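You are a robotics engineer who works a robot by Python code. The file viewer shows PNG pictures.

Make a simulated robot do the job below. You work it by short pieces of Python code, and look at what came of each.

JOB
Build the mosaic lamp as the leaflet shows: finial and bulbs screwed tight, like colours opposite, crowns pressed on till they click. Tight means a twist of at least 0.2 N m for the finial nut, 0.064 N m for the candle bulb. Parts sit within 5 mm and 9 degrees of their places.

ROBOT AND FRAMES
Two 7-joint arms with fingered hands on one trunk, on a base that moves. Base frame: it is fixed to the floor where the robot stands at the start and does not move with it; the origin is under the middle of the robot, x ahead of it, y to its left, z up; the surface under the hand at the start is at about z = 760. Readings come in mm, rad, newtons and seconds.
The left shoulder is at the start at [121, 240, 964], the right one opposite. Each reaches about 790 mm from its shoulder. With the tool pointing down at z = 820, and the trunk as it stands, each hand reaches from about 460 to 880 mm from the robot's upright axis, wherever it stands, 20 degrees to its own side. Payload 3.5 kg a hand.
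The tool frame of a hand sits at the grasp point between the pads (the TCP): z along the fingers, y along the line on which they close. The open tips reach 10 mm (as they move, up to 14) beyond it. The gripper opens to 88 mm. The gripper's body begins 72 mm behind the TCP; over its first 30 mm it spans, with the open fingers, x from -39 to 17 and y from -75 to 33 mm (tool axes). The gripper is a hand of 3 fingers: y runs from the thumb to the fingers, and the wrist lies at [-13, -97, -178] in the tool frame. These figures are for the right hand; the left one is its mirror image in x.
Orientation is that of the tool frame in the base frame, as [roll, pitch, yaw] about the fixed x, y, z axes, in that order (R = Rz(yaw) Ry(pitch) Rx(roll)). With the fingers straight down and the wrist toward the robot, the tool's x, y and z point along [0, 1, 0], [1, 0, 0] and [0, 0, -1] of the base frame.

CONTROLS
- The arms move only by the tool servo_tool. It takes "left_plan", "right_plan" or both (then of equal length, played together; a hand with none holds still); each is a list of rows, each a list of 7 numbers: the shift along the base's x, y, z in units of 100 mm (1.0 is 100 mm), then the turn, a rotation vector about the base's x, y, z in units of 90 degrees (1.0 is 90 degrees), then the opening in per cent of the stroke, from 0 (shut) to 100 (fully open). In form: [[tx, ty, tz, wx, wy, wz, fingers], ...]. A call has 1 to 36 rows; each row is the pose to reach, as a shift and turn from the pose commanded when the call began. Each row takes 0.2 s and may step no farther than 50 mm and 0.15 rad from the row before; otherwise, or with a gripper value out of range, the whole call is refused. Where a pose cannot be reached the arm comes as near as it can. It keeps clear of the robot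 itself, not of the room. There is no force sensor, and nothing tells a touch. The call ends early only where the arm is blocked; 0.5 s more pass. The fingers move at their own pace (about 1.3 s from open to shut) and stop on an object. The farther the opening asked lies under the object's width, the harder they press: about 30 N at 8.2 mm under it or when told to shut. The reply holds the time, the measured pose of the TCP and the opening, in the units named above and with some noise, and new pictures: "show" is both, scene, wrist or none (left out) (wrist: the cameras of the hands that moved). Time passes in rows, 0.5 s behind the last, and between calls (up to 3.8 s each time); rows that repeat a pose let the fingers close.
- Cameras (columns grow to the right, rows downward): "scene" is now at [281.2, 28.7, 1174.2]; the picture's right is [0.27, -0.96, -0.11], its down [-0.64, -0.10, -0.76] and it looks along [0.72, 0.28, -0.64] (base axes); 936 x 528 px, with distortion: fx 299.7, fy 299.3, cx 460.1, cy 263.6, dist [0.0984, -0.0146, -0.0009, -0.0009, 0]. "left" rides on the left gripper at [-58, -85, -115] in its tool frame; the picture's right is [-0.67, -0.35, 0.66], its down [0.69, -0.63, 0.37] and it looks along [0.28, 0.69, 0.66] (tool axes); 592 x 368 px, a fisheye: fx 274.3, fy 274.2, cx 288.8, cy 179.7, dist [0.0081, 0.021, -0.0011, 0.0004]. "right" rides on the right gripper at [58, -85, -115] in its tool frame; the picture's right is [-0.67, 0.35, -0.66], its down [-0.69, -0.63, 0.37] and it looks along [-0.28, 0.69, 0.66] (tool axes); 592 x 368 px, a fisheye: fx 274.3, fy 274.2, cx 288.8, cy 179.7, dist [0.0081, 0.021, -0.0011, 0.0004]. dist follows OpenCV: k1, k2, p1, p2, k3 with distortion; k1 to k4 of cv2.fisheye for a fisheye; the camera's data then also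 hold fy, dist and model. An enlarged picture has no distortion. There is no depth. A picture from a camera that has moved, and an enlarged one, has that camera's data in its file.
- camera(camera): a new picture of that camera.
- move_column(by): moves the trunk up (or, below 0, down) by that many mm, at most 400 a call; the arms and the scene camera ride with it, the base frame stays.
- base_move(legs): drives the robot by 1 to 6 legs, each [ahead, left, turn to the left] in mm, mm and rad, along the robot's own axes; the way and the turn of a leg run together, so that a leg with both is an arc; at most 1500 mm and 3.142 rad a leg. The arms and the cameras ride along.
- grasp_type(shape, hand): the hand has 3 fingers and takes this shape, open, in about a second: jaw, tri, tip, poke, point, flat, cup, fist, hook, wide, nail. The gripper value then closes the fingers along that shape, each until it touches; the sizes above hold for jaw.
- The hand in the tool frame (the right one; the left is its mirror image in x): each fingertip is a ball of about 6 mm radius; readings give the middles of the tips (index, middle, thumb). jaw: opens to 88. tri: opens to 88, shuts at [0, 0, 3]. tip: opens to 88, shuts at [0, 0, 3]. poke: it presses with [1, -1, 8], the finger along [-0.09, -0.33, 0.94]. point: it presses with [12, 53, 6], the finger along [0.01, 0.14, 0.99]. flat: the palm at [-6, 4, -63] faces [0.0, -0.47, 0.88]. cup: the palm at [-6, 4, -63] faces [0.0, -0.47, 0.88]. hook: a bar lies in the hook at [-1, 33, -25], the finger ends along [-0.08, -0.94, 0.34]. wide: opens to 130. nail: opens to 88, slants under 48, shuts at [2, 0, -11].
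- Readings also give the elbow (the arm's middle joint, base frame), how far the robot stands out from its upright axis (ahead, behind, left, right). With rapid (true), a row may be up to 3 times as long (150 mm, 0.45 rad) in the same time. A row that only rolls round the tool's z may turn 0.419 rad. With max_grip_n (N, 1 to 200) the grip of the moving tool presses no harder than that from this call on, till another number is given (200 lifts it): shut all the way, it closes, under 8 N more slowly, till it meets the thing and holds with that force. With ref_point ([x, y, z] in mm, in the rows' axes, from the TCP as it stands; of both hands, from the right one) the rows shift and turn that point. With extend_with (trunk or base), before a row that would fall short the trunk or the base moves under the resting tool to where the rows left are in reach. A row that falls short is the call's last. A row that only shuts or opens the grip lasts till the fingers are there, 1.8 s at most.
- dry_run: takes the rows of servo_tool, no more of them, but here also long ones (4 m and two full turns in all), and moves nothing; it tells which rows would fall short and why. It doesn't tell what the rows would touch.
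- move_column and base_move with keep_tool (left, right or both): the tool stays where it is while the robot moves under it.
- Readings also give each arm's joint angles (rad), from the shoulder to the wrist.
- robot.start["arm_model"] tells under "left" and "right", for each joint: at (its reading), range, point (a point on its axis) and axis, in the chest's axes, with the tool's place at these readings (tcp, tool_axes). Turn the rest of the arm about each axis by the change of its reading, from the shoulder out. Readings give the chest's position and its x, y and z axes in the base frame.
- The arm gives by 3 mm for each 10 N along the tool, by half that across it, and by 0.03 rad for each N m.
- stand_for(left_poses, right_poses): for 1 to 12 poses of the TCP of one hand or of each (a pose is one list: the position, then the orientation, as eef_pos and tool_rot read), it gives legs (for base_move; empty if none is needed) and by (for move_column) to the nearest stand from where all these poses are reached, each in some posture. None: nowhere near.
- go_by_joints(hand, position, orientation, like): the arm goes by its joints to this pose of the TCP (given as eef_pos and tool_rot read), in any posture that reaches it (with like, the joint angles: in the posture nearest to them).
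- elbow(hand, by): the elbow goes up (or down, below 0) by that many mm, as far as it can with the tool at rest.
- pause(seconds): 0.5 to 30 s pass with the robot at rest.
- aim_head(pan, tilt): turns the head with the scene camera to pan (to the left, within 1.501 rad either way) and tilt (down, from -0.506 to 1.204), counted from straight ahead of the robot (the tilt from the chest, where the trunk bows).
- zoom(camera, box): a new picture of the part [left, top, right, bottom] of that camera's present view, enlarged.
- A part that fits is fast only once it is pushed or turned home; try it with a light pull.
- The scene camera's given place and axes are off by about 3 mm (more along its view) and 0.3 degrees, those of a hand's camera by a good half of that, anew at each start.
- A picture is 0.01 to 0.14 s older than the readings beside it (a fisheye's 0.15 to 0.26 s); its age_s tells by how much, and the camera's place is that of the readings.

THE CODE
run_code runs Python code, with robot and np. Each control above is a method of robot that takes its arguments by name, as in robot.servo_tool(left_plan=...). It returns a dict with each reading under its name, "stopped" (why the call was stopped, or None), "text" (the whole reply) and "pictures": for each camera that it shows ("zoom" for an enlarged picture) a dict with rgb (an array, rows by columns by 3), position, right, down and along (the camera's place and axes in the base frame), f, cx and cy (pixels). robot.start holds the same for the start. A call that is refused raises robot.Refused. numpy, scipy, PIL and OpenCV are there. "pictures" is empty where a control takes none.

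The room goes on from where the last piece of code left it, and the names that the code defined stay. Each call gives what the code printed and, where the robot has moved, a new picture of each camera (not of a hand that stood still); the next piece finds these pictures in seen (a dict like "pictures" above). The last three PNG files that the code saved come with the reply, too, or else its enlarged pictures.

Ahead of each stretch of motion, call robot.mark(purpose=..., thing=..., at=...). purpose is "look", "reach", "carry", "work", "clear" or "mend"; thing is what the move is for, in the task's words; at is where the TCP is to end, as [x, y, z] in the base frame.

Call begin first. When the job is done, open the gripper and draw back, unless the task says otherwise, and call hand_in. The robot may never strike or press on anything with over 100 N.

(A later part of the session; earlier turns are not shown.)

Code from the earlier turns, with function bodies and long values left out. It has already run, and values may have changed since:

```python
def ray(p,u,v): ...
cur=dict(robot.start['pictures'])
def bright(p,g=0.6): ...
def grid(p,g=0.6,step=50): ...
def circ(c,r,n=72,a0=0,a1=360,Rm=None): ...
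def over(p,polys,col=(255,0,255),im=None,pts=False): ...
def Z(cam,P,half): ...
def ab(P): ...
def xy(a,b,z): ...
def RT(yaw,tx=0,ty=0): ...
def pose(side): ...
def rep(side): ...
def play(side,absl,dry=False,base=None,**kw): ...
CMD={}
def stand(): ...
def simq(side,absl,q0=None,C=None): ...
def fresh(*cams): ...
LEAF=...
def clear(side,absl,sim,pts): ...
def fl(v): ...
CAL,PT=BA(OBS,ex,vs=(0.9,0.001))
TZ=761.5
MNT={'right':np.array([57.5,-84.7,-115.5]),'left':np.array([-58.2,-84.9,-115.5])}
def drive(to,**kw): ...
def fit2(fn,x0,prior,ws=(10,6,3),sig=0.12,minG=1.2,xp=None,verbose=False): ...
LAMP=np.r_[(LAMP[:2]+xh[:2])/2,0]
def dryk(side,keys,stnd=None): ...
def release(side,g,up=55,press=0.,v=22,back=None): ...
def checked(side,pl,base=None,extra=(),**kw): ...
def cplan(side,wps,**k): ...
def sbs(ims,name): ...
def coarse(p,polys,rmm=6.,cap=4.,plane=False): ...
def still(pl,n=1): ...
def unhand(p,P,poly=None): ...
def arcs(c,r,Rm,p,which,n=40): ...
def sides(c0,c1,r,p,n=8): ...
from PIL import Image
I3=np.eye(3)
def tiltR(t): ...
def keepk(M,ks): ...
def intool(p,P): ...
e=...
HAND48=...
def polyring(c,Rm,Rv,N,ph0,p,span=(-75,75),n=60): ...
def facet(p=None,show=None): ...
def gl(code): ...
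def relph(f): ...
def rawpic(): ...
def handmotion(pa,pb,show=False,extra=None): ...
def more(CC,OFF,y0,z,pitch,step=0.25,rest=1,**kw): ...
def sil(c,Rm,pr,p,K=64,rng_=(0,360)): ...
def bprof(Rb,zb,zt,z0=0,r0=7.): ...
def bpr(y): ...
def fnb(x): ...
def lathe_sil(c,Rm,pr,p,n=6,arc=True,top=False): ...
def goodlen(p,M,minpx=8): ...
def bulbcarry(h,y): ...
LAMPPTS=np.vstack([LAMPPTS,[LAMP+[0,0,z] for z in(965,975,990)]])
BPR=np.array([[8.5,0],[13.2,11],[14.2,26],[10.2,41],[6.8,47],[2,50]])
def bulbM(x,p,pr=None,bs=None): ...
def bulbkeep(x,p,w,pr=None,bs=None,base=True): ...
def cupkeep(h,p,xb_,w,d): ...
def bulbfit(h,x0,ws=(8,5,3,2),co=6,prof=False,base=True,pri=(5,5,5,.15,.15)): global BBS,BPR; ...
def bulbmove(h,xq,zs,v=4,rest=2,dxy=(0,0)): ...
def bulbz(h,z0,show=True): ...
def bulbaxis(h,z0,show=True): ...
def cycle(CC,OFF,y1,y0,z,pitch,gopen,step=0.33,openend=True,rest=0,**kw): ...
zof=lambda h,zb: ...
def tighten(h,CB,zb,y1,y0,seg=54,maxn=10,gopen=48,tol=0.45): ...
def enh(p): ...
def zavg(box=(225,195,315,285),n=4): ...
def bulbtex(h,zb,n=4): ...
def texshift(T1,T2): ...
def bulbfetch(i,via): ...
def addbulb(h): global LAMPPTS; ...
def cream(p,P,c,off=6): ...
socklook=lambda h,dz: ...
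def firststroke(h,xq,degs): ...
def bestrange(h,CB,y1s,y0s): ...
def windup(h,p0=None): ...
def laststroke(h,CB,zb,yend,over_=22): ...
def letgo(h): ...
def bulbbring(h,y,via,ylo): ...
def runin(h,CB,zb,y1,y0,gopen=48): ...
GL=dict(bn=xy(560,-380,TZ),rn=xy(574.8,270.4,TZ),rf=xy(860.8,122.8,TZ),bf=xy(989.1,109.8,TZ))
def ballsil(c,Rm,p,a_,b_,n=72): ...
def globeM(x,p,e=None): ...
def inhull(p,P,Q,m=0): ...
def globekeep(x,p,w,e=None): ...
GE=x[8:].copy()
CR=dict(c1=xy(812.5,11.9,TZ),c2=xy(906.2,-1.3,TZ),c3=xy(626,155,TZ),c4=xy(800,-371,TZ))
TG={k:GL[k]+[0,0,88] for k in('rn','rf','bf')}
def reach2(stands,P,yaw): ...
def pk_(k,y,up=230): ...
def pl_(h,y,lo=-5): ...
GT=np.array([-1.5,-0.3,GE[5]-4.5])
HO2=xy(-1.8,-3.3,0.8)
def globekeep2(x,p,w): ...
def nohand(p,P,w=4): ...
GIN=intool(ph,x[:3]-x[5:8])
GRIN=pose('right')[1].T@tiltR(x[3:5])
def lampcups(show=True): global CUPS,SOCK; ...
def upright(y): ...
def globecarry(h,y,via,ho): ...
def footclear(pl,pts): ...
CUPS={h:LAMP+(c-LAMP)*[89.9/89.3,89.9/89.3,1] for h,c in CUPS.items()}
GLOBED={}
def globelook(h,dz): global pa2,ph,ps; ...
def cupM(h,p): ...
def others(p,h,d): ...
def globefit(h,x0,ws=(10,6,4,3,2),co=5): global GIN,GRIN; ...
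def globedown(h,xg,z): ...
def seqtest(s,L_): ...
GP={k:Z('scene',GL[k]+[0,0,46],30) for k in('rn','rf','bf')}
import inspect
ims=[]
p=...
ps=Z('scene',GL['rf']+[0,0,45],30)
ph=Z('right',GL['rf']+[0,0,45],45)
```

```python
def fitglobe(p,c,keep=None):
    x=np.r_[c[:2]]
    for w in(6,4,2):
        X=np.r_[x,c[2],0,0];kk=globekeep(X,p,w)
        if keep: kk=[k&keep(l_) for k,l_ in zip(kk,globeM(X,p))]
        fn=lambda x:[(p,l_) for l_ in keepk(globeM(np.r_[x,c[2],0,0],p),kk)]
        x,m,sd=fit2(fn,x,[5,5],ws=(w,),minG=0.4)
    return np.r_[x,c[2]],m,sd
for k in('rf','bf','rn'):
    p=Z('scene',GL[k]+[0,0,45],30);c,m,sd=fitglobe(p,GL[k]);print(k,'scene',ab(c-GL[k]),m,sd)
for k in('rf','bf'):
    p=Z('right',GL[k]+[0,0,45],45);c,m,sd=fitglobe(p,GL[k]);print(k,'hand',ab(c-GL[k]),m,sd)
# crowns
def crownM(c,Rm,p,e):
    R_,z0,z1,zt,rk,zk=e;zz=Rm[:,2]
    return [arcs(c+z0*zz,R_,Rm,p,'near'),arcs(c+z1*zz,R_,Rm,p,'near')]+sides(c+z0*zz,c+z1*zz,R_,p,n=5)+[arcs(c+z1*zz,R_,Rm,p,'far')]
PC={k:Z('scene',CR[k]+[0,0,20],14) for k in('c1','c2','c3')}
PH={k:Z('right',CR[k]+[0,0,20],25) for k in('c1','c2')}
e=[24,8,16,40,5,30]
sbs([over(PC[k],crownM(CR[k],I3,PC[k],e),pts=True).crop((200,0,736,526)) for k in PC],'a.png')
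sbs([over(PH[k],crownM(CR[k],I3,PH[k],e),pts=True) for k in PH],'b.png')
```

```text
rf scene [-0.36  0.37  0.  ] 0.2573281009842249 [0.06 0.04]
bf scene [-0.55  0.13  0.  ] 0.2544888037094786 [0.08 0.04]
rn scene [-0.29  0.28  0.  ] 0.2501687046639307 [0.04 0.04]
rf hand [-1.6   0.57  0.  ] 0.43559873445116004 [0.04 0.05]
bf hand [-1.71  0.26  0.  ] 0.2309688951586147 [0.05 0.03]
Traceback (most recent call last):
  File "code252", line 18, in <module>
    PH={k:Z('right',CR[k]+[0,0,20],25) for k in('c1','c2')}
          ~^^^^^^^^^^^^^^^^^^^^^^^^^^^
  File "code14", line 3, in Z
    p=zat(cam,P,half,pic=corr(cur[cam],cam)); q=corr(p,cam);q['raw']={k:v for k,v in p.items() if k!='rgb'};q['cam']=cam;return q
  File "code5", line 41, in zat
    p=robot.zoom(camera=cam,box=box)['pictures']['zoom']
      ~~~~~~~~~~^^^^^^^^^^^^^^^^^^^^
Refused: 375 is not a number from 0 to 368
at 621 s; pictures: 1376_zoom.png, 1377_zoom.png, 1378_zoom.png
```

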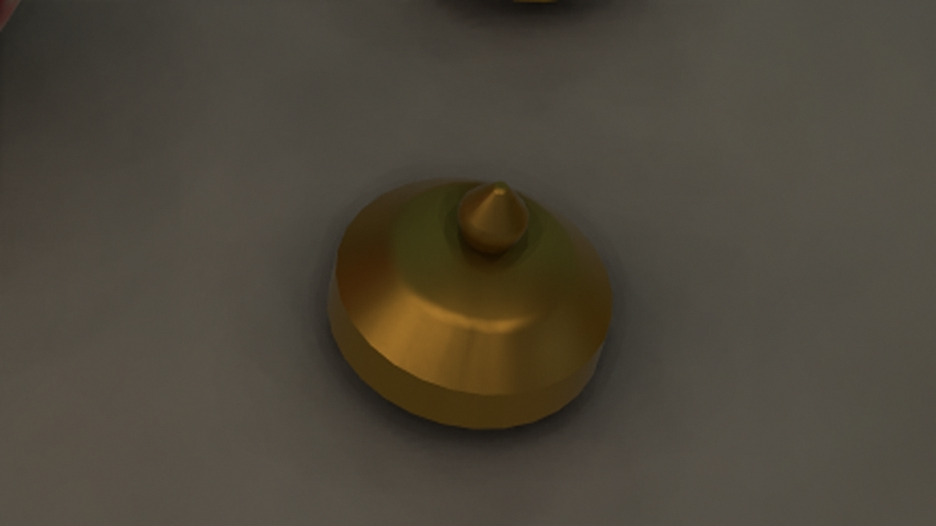

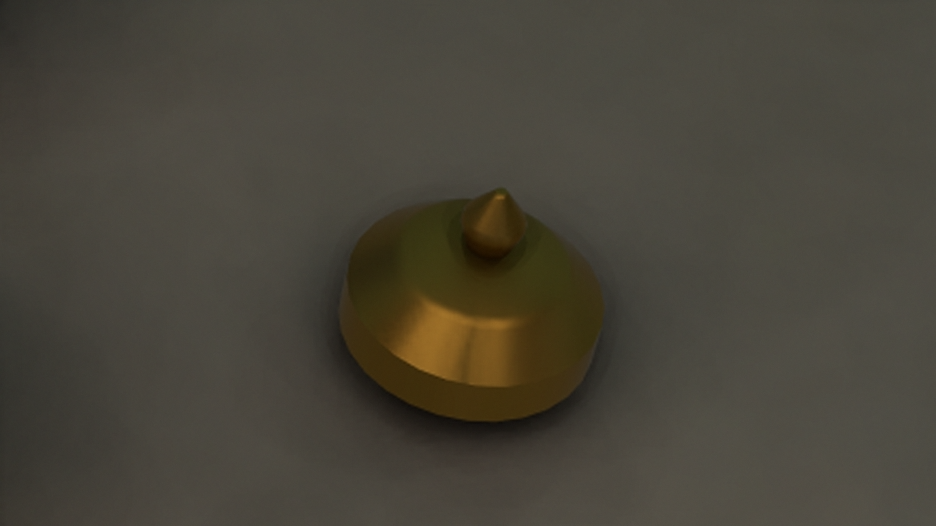

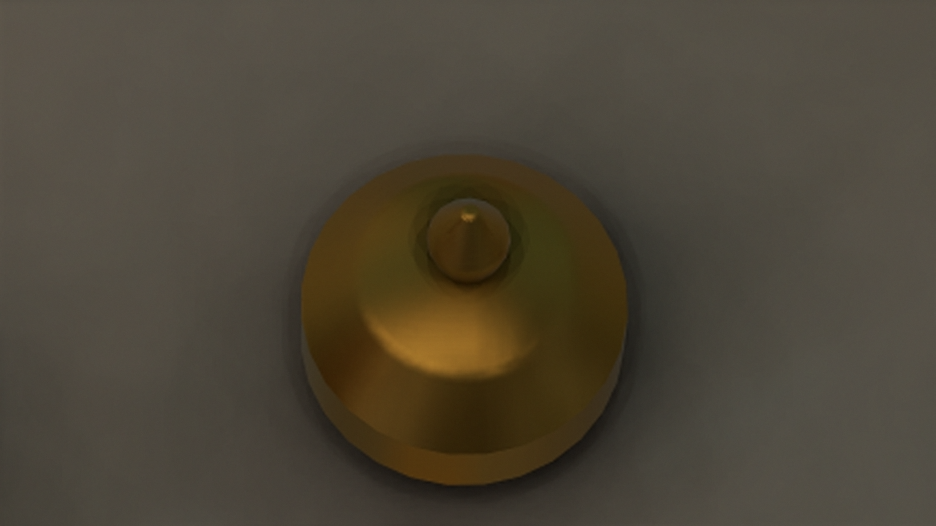

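```python
phw=Z('right',GL['rf']+[0,0,45],45)
dh=xy(-1.65,0.4,0)
def crownM(c,Rm,p,e):
    R_,z0,z1=e[:3];zz=Rm[:,2]
    return [arcs(c+z0*zz,R_,Rm,p,'near'),arcs(c+z1*zz,R_,Rm,p,'near')]+sides(c+z0*zz,c+z1*zz,R_,p,n=5)
ks=['c1','c2','c3']
def fn(x):
    out=[]
    for i,k in enumerate(ks):
        c=np.r_[x[3+2*i:5+2*i],TZ];p=PC[k];out+=[(p,l_) for l_ in crownM(c,I3,p,x[:3])]
        if k=='c3': out+=[(p,arcs(c+[0,0,x[2]],x[0],I3,p,'far'))]
        else: out+=[(phw,circ(c+dh+[0,0,x[2]],x[0],n=48))]
    return out
x=np.r_[24,8,16,CR['c1'][:2],CR['c2'][:2],CR['c3'][:2]]
for i,k in enumerate(ks):
    print(k,coarse(PC[k],crownM(CR[k],I3,PC[k],x[:3])[:2],8,plane=True))
sbs([over(PC[k],[l_ for q,l_ in fn(x) if q is PC[k]],pts=True).crop((200,0,736,526)) for k in PC],'a.png')
over(phw,[l_ for q,l_ in fn(x) if q is phw],pts=True).save('b.png')
```

```text
c1 [ 1.41 -0.84  0.  ]
c2 [ 1.2  -1.15  0.  ]
c3 [-0.6   0.11  0.  ]
at 621 s; pictures: a.png, b.png
```

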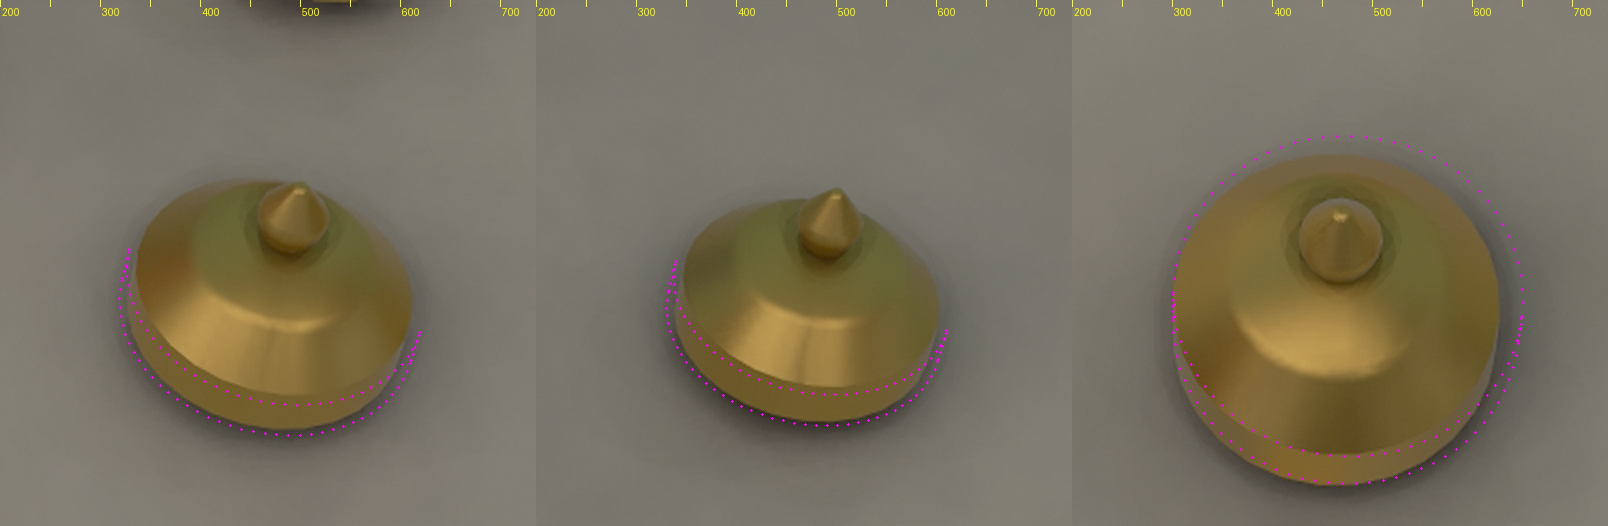

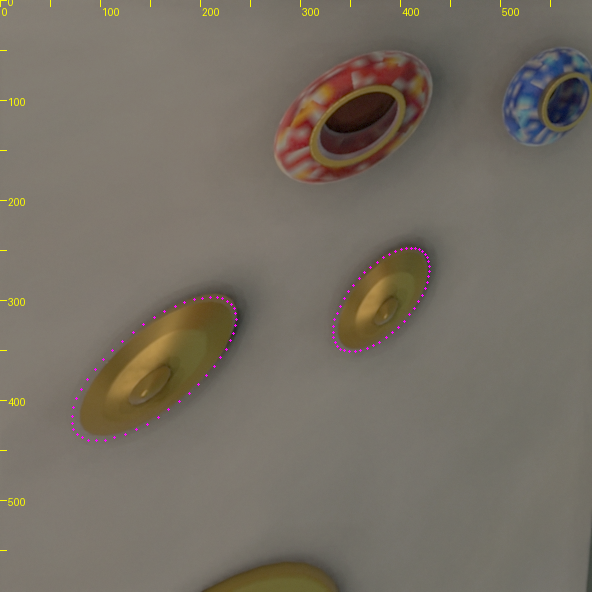

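```python
x=np.r_[22.4,8,17,CR['c1'][:2],CR['c2'][:2],CR['c3'][:2]+[-.2,1.6]]
x,m,sd=fit2(fn,x,[3,5,5]+[5]*6,ws=(10,6,4,3),minG=0.4)
print(x,m,sd)
CE=x[:3].copy()
for i,k in enumerate(ks): CR[k]=np.r_[x[3+2*i:5+2*i],TZ];print(k,ab(CR[k]))
sbs([over(PC[k],[l_ for q,l_ in fn(x) if q is PC[k]],pts=True).crop((200,0,736,526)) for k in PC],'a.png')
over(phw,[l_ for q,l_ in fn(x) if q is phw],pts=True).save('b.png')
def zon(p,c,u,v):
    o,d=ray(p,u,v);t=((c-o)[:2]@d[:2])/(d[:2]@d[:2]);return o+d*t-c
for k,(u,v) in zip(ks,[(501,184),(501,189),(468,210)]): print('tip',zon(PC[k],CR[k],u,v))
for k,(u,v) in zip(ks,[(493,218),(494,224),(468,240)]): print('knob',zon(PC[k],CR[k],u,v))
print(83/PC['c3']['f']*((CR['c3']+[0,0,33]-PC['c3']['position'])@PC['c3']['along']))
```

```text
[ 22.41   7.28  16.53 788.27 198.5  882.36 207.06 573.01 296.15] 0.4722761552441289 [0.03 0.13 0.11 0.07 0.06 0.08 0.05 0.13 0.06]
c1 [812.79  12.12 761.5 ]
c2 [906.32  -1.16 761.5 ]
c3 [625.72 156.61 761.5 ]
tip [ 0.    0.21 41.57]
tip [ 0.    0.24 41.74]
tip [-0.08  0.29 39.27]
knob [-0.   -0.02 33.16]
knob [-0.   -0.13 33.24]
knob [-0.01  0.05 31.09]
11.197028103489092
at 621 s; pictures: a.png, b.png
```

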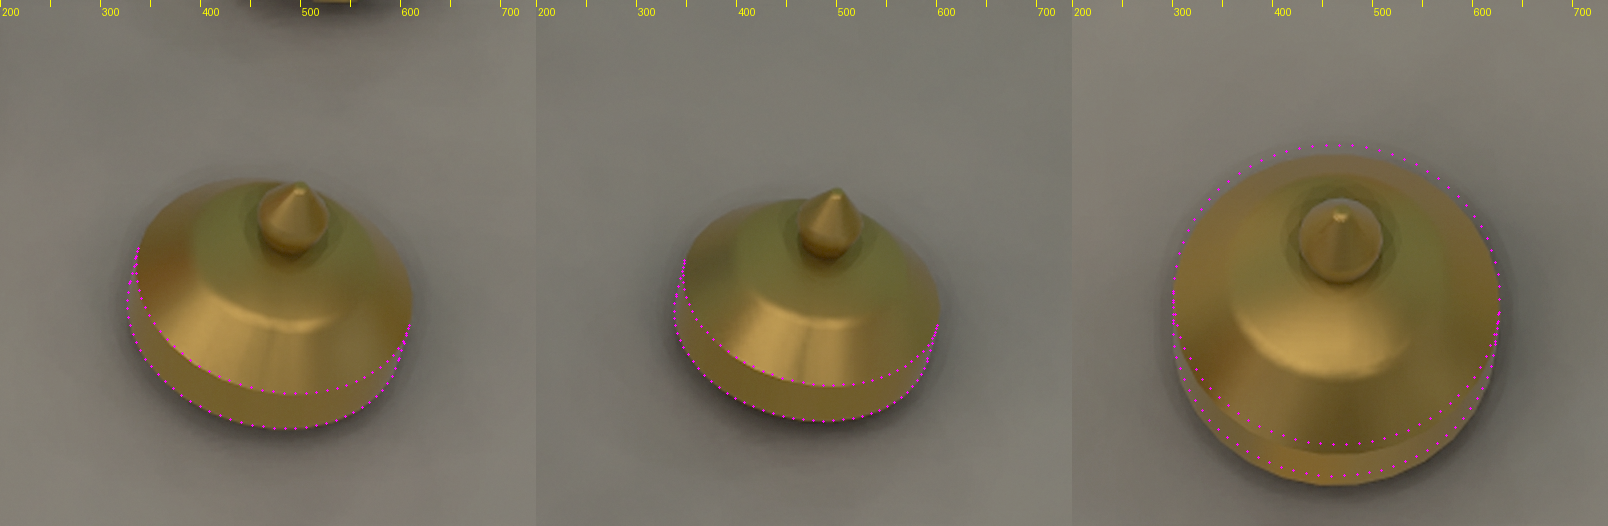

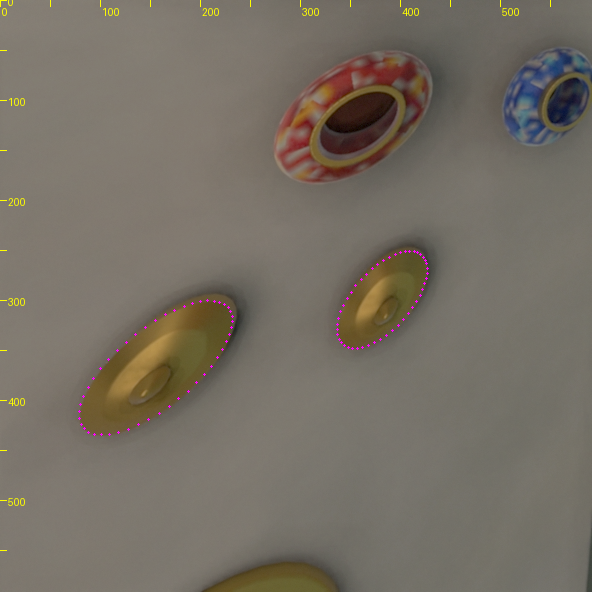

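```python
CR['c3']=CR['c3']+xy(-1.1,-1.0,0)
def globepts(c,crown=False):
    P=[circ(c+[0,0,GE[8]+GE[7]*np.sin(t)],GE[6]*np.cos(t),n=20) for t in np.radians([-30,0,25,45,58])]+[circ(c+[0,0,92.6],20.4,n=14)]
    if crown: P+=[circ(c+[0,0,102],22.4,n=14),circ(c+[0,0,120],5.6,n=6),(c+[0,0,127])[None]]
    return np.vstack(P)
def lamppts(skip=()): return np.vstack([LAMPPTS]+[globepts(CUPS[h]-[0,0,11.3],GLOBED[h]>1) for h in GLOBED if h not in skip])
HO3=xy(-1.3,0.5,0)
GT=np.array([-1.5,-0.3,86.8])
y=55;Rg=RT(y);G=GL['rf']+HO3-Rg@GT
print(ab(G))
pl=cplan('right',[dict(p=xy(885,140,1085),R=Rg),dict(p=G+[0,0,130]),dict(p=G+[0,0,32],v=25)],v=32)
sim=simq('right',pl);print(clear('right',pl,sim,lamppts()),clear('right',pl,sim,LEAF),[s[1] for s in sim],sim[-1][0])
print(min(np.linalg.norm(LEAF-(p+R_@[0,55,0]),axis=1).min() for p,R_,g in pl))
for yy in(25,35,45,55):
    Tq=CUPS[270]+[0,0,-13.5+87]
    print(yy,dryk('right',[(G+[0,0,130],Rg),(G,Rg),(G+[0,0,280],Rg),(Tq+[0,0,120],RT(yy)),(Tq,RT(yy))]))
print({h:ab(CUPS[h]) for h in CUPS})
```

```text
[858.12 124.21 848.3 ]
[115.  86. 102. 162.] [320. 145.  89. 126.] [True, True, True, True, True, True, True, True, True, True, True, True, True] [ 0.62  1.13 -0.62  1.42 -2.11  0.94  2.83]
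62.9357926475587
25 OK
35 OK
45 OK
55 OK
{0: array([ 939.47, -190.08,  941.5 ]), 90: array([851.14, -98.63, 941.5 ]), 180: array([ 759.7 , -186.95,  941.5 ]), 270: array([ 848.02, -278.4 ,  941.5 ])}
at 621 s; pictures: scene
```

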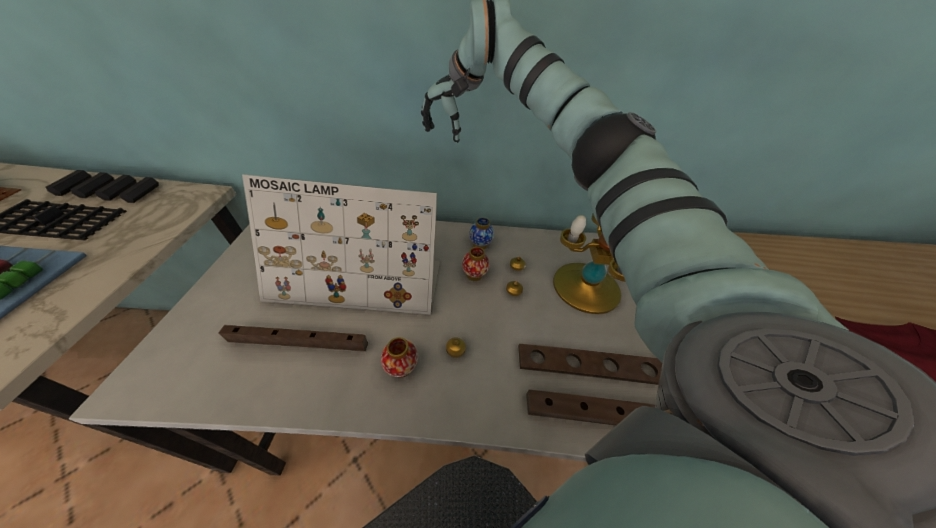

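```python
robot.mark(purpose='reach',thing='red globe',at=fl(G))
checked('right',still(pl,2),extra=[(G,Rg,72)])
def pickcheck(k):
    global ph,ps
    fresh('right','scene');c=GL[k];ph=Z('right',c+[0,0,75],95);ps=Z('scene',c+[0,0,70],34)
    x=np.r_[c[:2]+HO3[:2],c[2]];x+=coarse(ph,globeM(np.r_[x,0,0],ph)[:3],5,plane=True)
    for w in(8,5,3,2):
        X=np.r_[x,0,0];kk=[k_&unhand(ph,l_,HAND48) for k_,l_ in zip(globekeep(X,ph,w),globeM(X,ph))]
        fn=lambda x:[(ph,l_) for l_ in keepk(globeM(np.r_[x,0,0],ph),kk)]
        x,m,sd=fit2(fn,x,[5,5,1.5],ws=(w,),minG=0.4,xp=np.r_[x[:2],c[2]])
    it=intool(ph,x);print('globe-model',ab(x-c),'in tool',it,'m',m,sd)
    sbs([over(ph,[l_ for q,l_ in fn(x)],pts=True),over(ps,globeM(np.r_[c,0,0],ps),pts=True).crop((200,0,750,526))],'a.png');return it
it=pickcheck('rf')
```

```text
right t 625.0 ab [857.83 124.48 880.1 ] yaw 54.8 tilt [-0.09 -0.06  0.  ] w 65.0 elb [ 618.89 -173.51 1099.6 ] q [ 0.61  1.13 -0.61  1.45 -2.13  0.95  2.85]
globe-model [-0.68  1.4  -1.25] in tool [ -2.05   1.07 118.75] m 0.2653771209908899 [0.13 0.12 0.29]
at 625 s; pictures: scene, right, a.png
```

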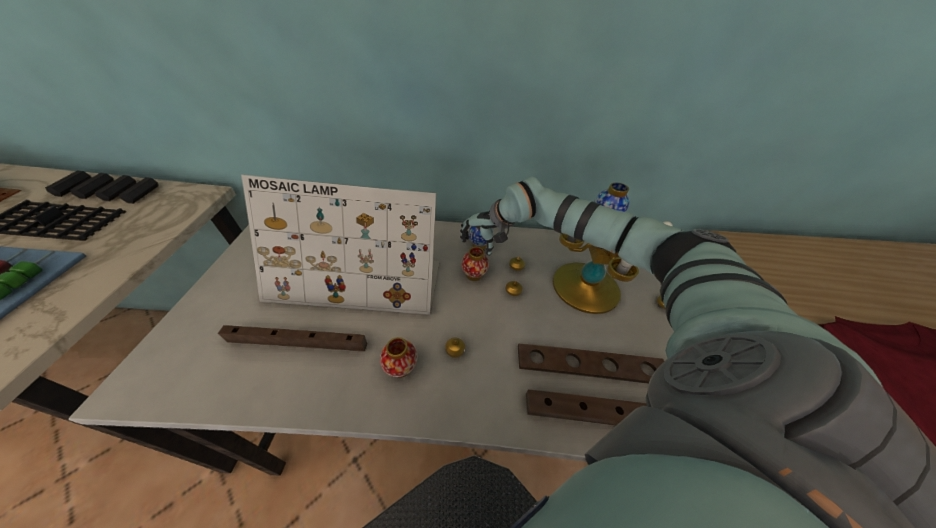

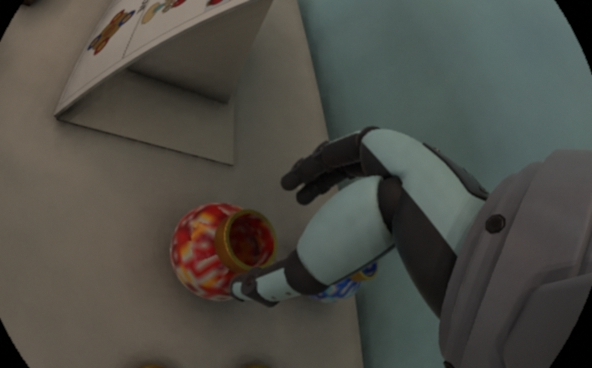

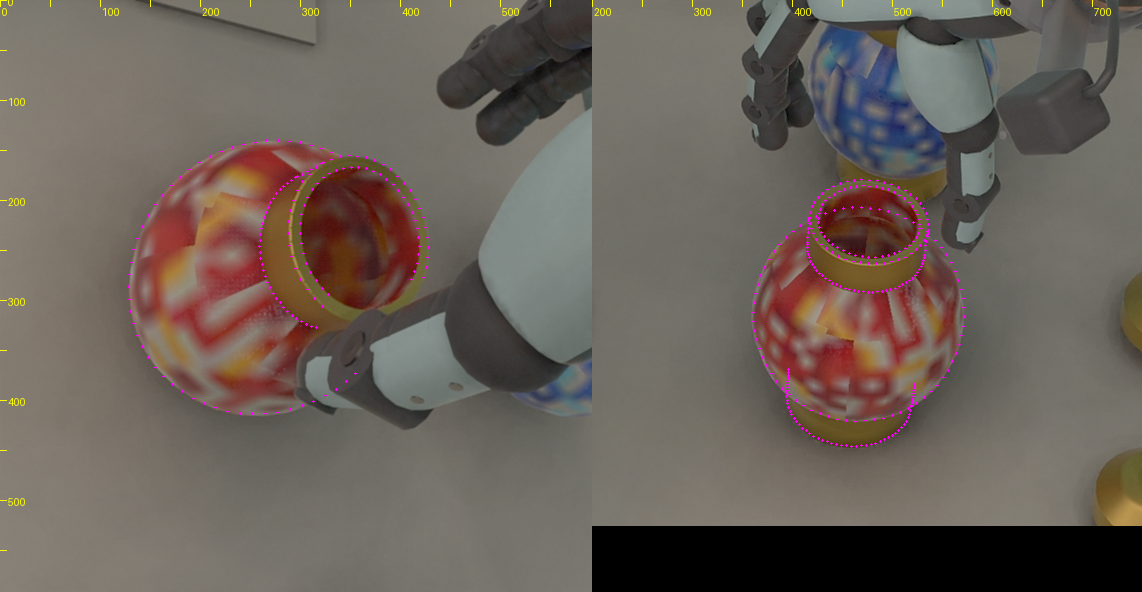

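```python
P0,R0=CMD['right'];G=P0+R0@(it-GT);print(ab(G))
robot.mark(purpose='reach',thing='red globe',at=fl(G))
pl=cplan('right',[dict(p=G,v=13)]);play('right',still(pl,1)+[(G,R0,0)],base=CMD['right'],max_grip_n=10)
robot.mark(purpose='carry',thing='red globe',at=fl(G+[0,0,30]))
play('right',still(cplan('right',[dict(p=G+[0,0,30],v=12)]),1),base=CMD['right'])
def heldcheck(c):
    global ph,ps,GIN,GRIN
    fresh('right','scene');ph=Z('right',c+[0,0,60],95);ps=Z('scene',c+[0,0,50],34)
    x=np.r_[c,0,0,0,0,0]
    for p in(ps,ph):
        X=np.r_[x[:3],0,0];M=globeM(X,p);d=coarse(p,keepk(M,globekeep2(X,p,3)),6)
        if p is ps: x[:3]+=d
        else: x[5:8]=-d
    xp=np.r_[x[:3],np.zeros(5)]
    for w in(8,5,3,2):
        KK=[globekeep2(np.r_[x[:3]-d,x[3:5]],p,w) for p,d in((ph,x[5:8]),(ps,np.zeros(3)))]
        fn=lambda x:[(p,l_) for (p,d),kk in zip(((ph,x[5:8]),(ps,np.zeros(3))),KK) for l_ in keepk(globeM(np.r_[x[:3]-d,x[3:5]],p),kk)]
        x,m,sd=fit2(fn,x,[5,5,5,.1,.1,2,2,1.5],ws=(w,),minG=0.4,xp=xp)
    GIN=intool(ph,x[:3]-x[5:8]);GRIN=pose('right')[1].T@tiltR(x[3:5])
    print('foot',ab(x[:3]-c),'tilt',np.degrees(x[3:5]),'d',x[5:],'m %.2f'%m,'GIN',GIN,'rim in tool',GIN+GRIN[:,2]*GE[5])
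    M=fn(x);sbs([over(p,[l_ for q,l_ in M if q is p],pts=True).crop(b) for p,b in((ph,(0,0,592,592)),(ps,(200,0,750,526)))],'a.png');return x
xh=heldcheck(GL['rf']+[0,0,29])
```

```text
[859.36 125.02 848.35]
right t 628.0 ab [859.34 124.33 848.5 ] yaw 54.8 tilt [-0.09 -0.06  0.  ] w 33.6 elb [ 615.31 -164.75 1084.2 ] q [ 0.59  1.07 -0.62  1.37 -2.13  0.89  2.82]
right t 629.3 ab [859.86 125.23 878.3 ] yaw 54.8 tilt [-0.15 -0.06  0.  ] w 32.0 elb [ 619.11 -169.55 1098.8 ] q [ 0.61  1.12 -0.6   1.43 -2.13  0.95  2.84]
foot [-1.67  0.64  0.35] tilt [-0.28  1.09] d [ 0.79  1.71 -0.46] m 0.27 GIN [ 0.12 -3.72 86.36] rim in tool [-1.43 -2.42 -6.21]
at 629 s; pictures: scene, right, a.png
```

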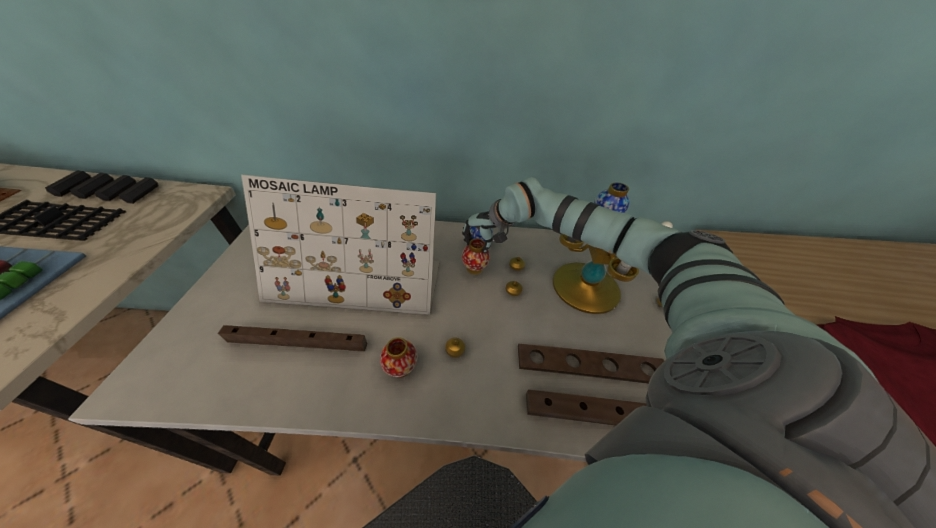

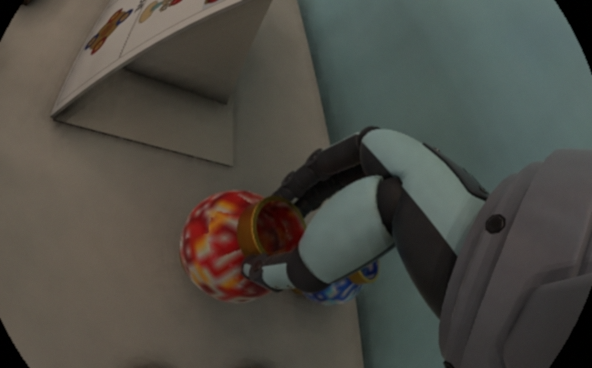

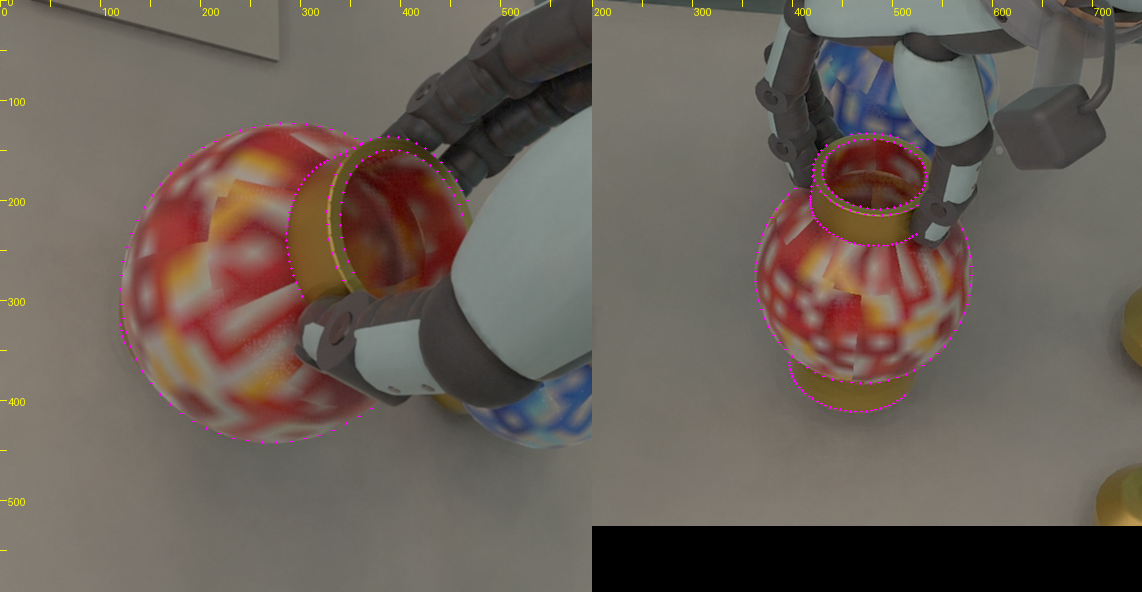

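```python
ho=CMD['right'][0]+CMD['right'][1]@GIN-xh[:3];print(ab(ho))
h=270
via=[xy(858,120,1000),xy(850,40,1115),xy(846,-200,1120),CUPS[h]+[0,0,176]]
T,RQ,pl=globecarry(h,35,via,ho)
sim=simq('right',pl);pts=lamppts();print(clear('right',pl,sim,pts),clear('right',pl,sim,LEAF),footclear(pl,pts),len(pl))
print([ab(p+R_@GIN-ho-CUPS[h]).round(0).tolist() for p,R_,g in pl[-16:]])
```

```text
[-1.68 -1.2   1.15]
[114.  88.  89. 151.] [409. 146.  89. 127.] [169, 161, 153, 151, 145, 135, 128, 118, 108, 86, 59, 38, 30, 31, 37, 43, 43, 38, 31, 23, 10, 0, -9, -24, -35, -35] 26
[[1.0, 261.0, 87.0], [-0.0, 230.0, 88.0], [-1.0, 198.0, 88.0], [-1.0, 167.0, 89.0], [-2.0, 135.0, 90.0], [-2.0, 104.0, 90.0], [-2.0, 74.0, 91.0], [-1.0, 47.0, 90.0], [-0.0, 21.0, 89.0], [0.0, 4.0, 81.0], [0.0, -0.0, 68.0], [-0.0, 0.0, 55.0], [-0.0, 0.0, 41.0], [-0.0, 0.0, 26.0], [-0.0, 0.0, 14.0], [-0.0, 0.0, 10.0]]
at 629 s; pictures: none, as the robot has not moved
```

```python
robot.mark(purpose='carry',thing='red globe',at=fl(T-[0,0,22]))
checked('right',still(pl,2),extra=[(T-[0,0,24],RQ,0)])
globelook(h,10);xg=globefit(h,np.r_[CUPS[h]+[0,0,10],0,0])
```

```text
right t 635.6 ab [ 847.5  -276.27 1038.8 ] yaw 34.9 tilt [-0.78 -1.03  0.01] w 31.3 elb [ 518.   -271.45 1338.5 ] q [ 0.42  2.13 -1.23  1.31 -0.18  0.81  1.62]
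foot-cup [ 0.56 -0.31  8.91] tilt [ 0.33 -0.22] d [ 1.07 -0.23 -2.47  1.84 -0.25  0.05 -1.14 -0.86  0.5 ] m 0.29 sd [0.14 0.11 0.15] rim in tool [-1.56 -0.28 -7.62]
at 636 s; pictures: scene, right, a.png
```

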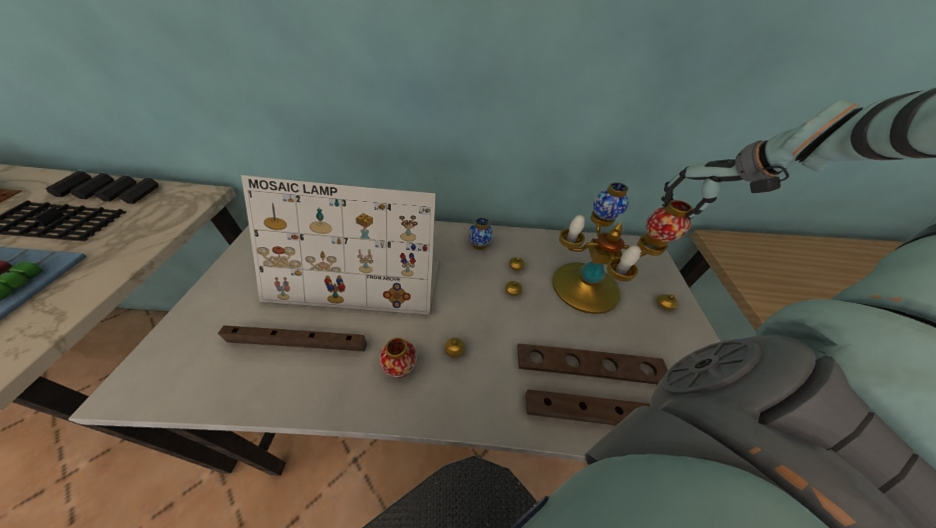

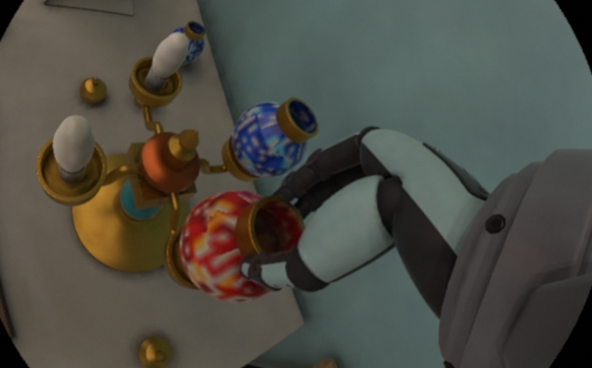

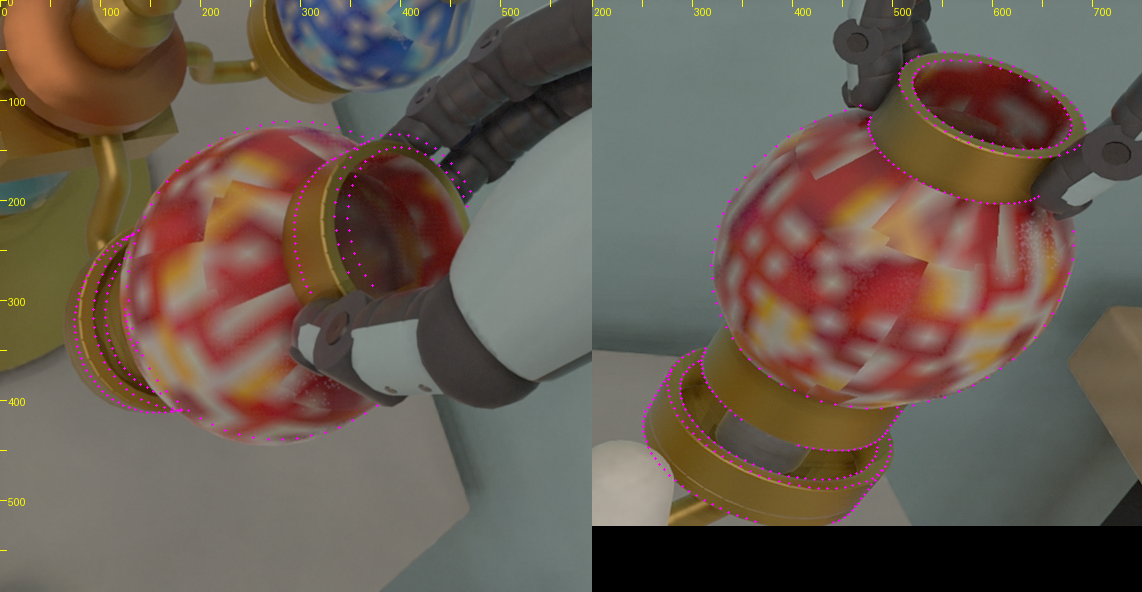

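```python
s=inspect.getsource(globefit)
s=s.replace("    wk=[unhand(pa2","    X=np.r_[x0[:3]+d[1]*0,x0[3:5]];d[0]=-coarse(ph,keepk(globeM(X,ph),globekeep2(X,ph,3)),6)\n    wk=[unhand(pa2")
GF_SRC=s;exec(s,globals())
xg=globefit(h,np.r_[CUPS[h]+[0,0,10],0,0],ws=(6,4,3,2))
```

```text
foot-cup [ 0.69 -0.41  8.75] tilt [ 0.31 -0.24] d [ 3.25  0.56 -1.21  2.07 -0.33 -0.16  1.1   0.02  1.49] m 0.31 sd [0.24 0.12 0.16] rim in tool [-0.56 -2.3  -6.25]
at 636 s; pictures: a.png
```

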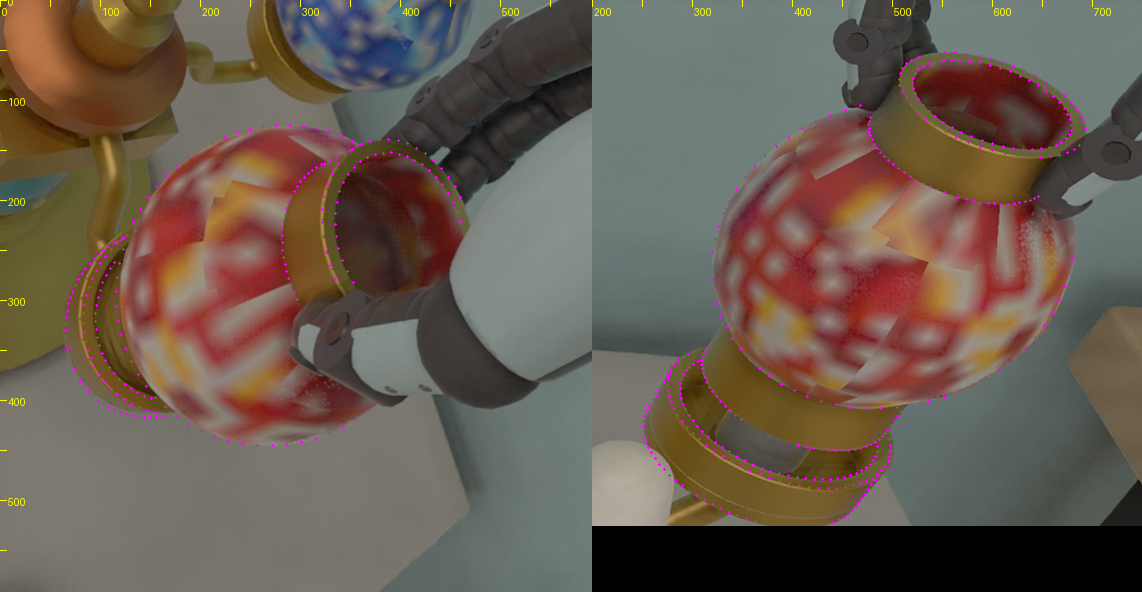

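```python
xg=globedown(h,xg,-9)
```

```text
right t 637.5 ab [ 845.34 -274.11 1027.4 ] yaw 34.9 tilt [-0.61 -1.09  0.01] w 32.7 elb [ 522.87 -269.1  1332.  ] q [ 0.42  2.1  -1.24  1.31 -0.16  0.79  1.61]
foot-cup [ 1.98 -1.26 -1.61] tilt [-1.01 -2.81] d [ 1.82 -0.27  0.16  1.76 -0.05  0.57 -1.22  0.33  0.25] m 0.32 sd [0.22 0.13 0.17] rim in tool [-0.53 -2.25 -5.49]
at 638 s; pictures: scene, right, a.png
```

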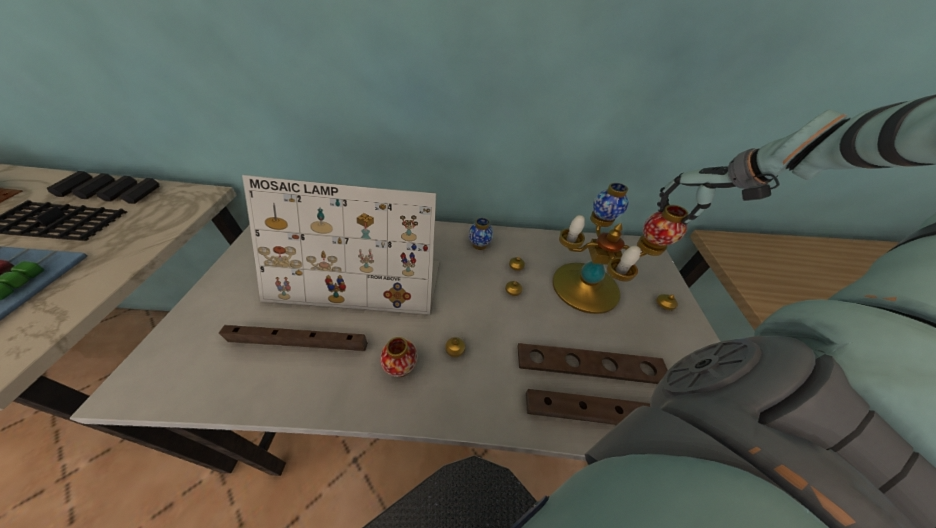

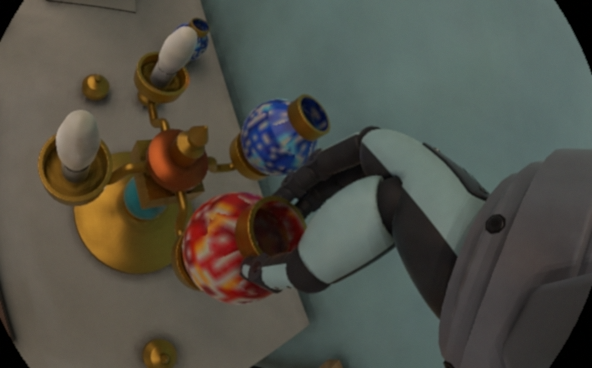

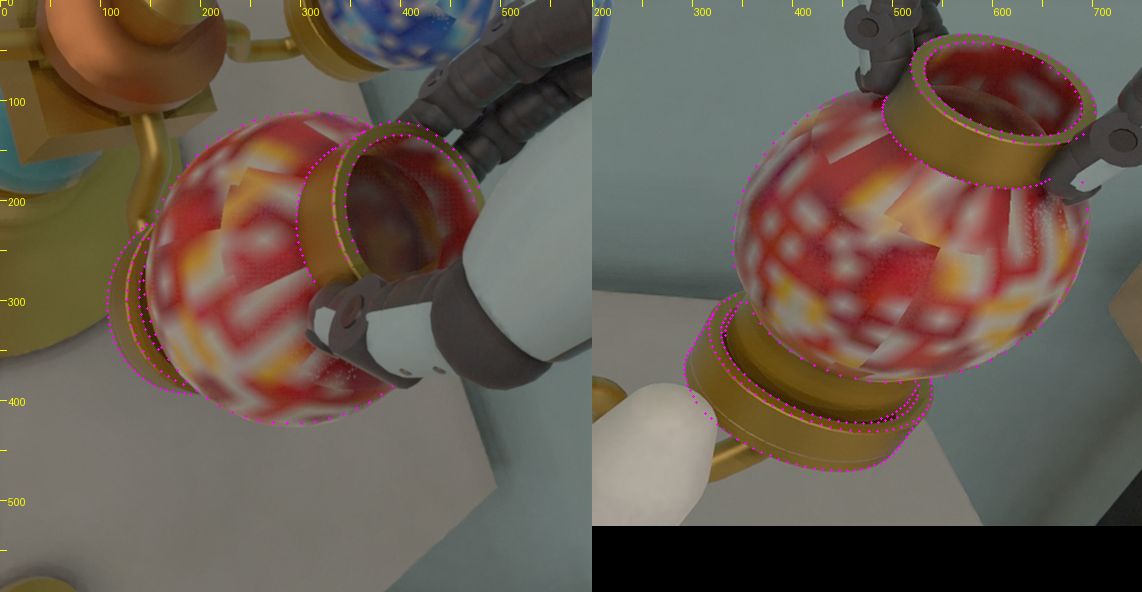

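```python
p1=Z('scene',CUPS[h]+[0,0,0],16);p2=Z('right',CUPS[h]+[0,0,0],40)
sbs([bright(p1,0.6),bright(p2,0.6)],'a.png')
print(ab(CMD['right'][0]),ab(pose('right')[0]))
print(ab(p1['position']-CUPS[h]),ab(p2['position']-CUPS[h]))
```

```text
[ 847.4  -276.28 1021.29] [ 845.34 -274.11 1027.4 ]
[-558.5   423.54  470.84] [-106.63    3.15  199.48]
at 638 s; pictures: a.png
```

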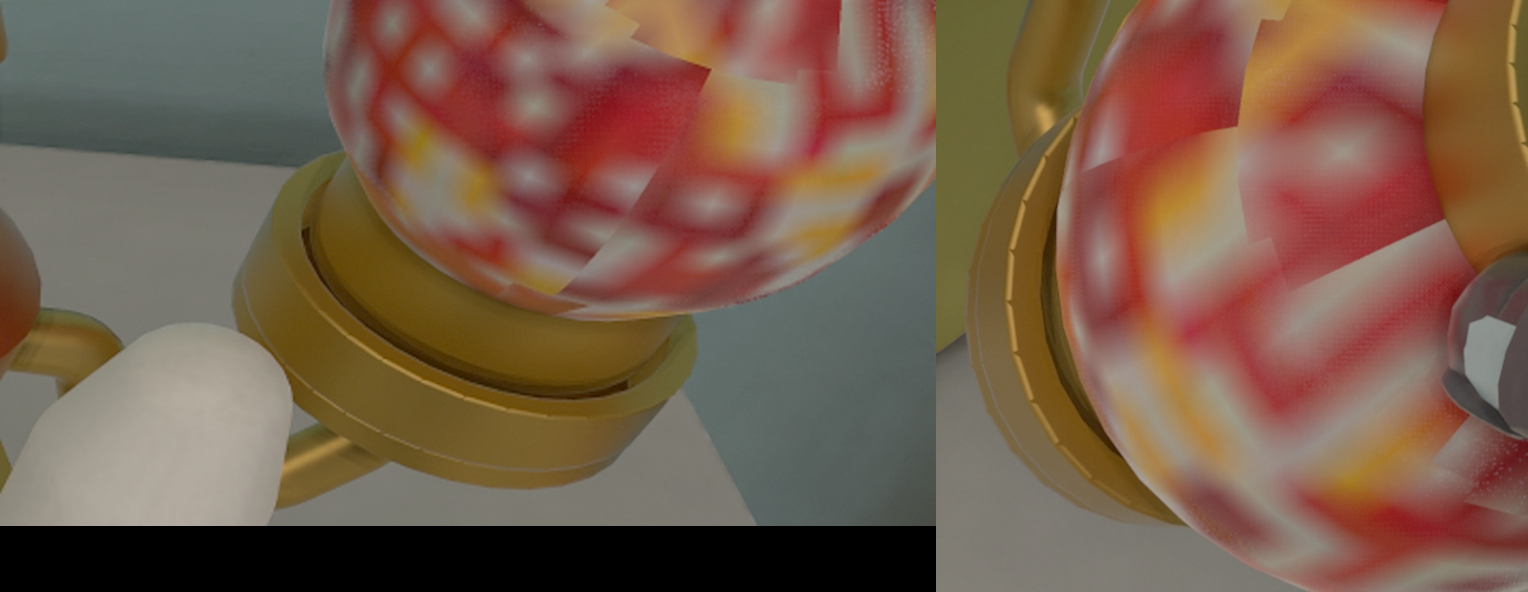

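```python
P0,R0=CMD['right'];Pn=P0+xy(-2.0,1.3,10.5)
robot.mark(purpose='mend',thing='red globe',at=fl(Pn))
play('right',still(cplan('right',[dict(p=P0+[0,0,8],v=6),dict(p=Pn,v=4)]),2),base=CMD['right'])
globelook(h,2);xg=globefit(h,np.r_[CUPS[h]+[0,0,2.5],0,0],ws=(6,4,3,2),co=3)
p1=Z('scene',CUPS[h]+[0,0,0],16);p2=Z('right',CUPS[h]+[0,0,0],40)
sbs([bright(p1,0.6),bright(p2,0.6)],'b.png')
```

```text
right t 639.0 ab [ 845.31 -275.54 1031.1 ] yaw 35.0 tilt [-0.26 -0.97  0.  ] w 31.8 elb [ 517.55 -272.47 1338.6 ] q [ 0.42  2.12 -1.23  1.32 -0.17  0.8   1.62]
foot-cup [-1.11  1.27  2.32] tilt [ 0.   -0.42] d [ 4.17  0.85 -2.29  1.97 -0.32 -0.18  1.7  -1.26  0.61] m 0.30 sd [0.24 0.12 0.16] rim in tool [-0.59 -3.08 -6.92]
at 639 s; pictures: scene, right, a.png, b.png
```

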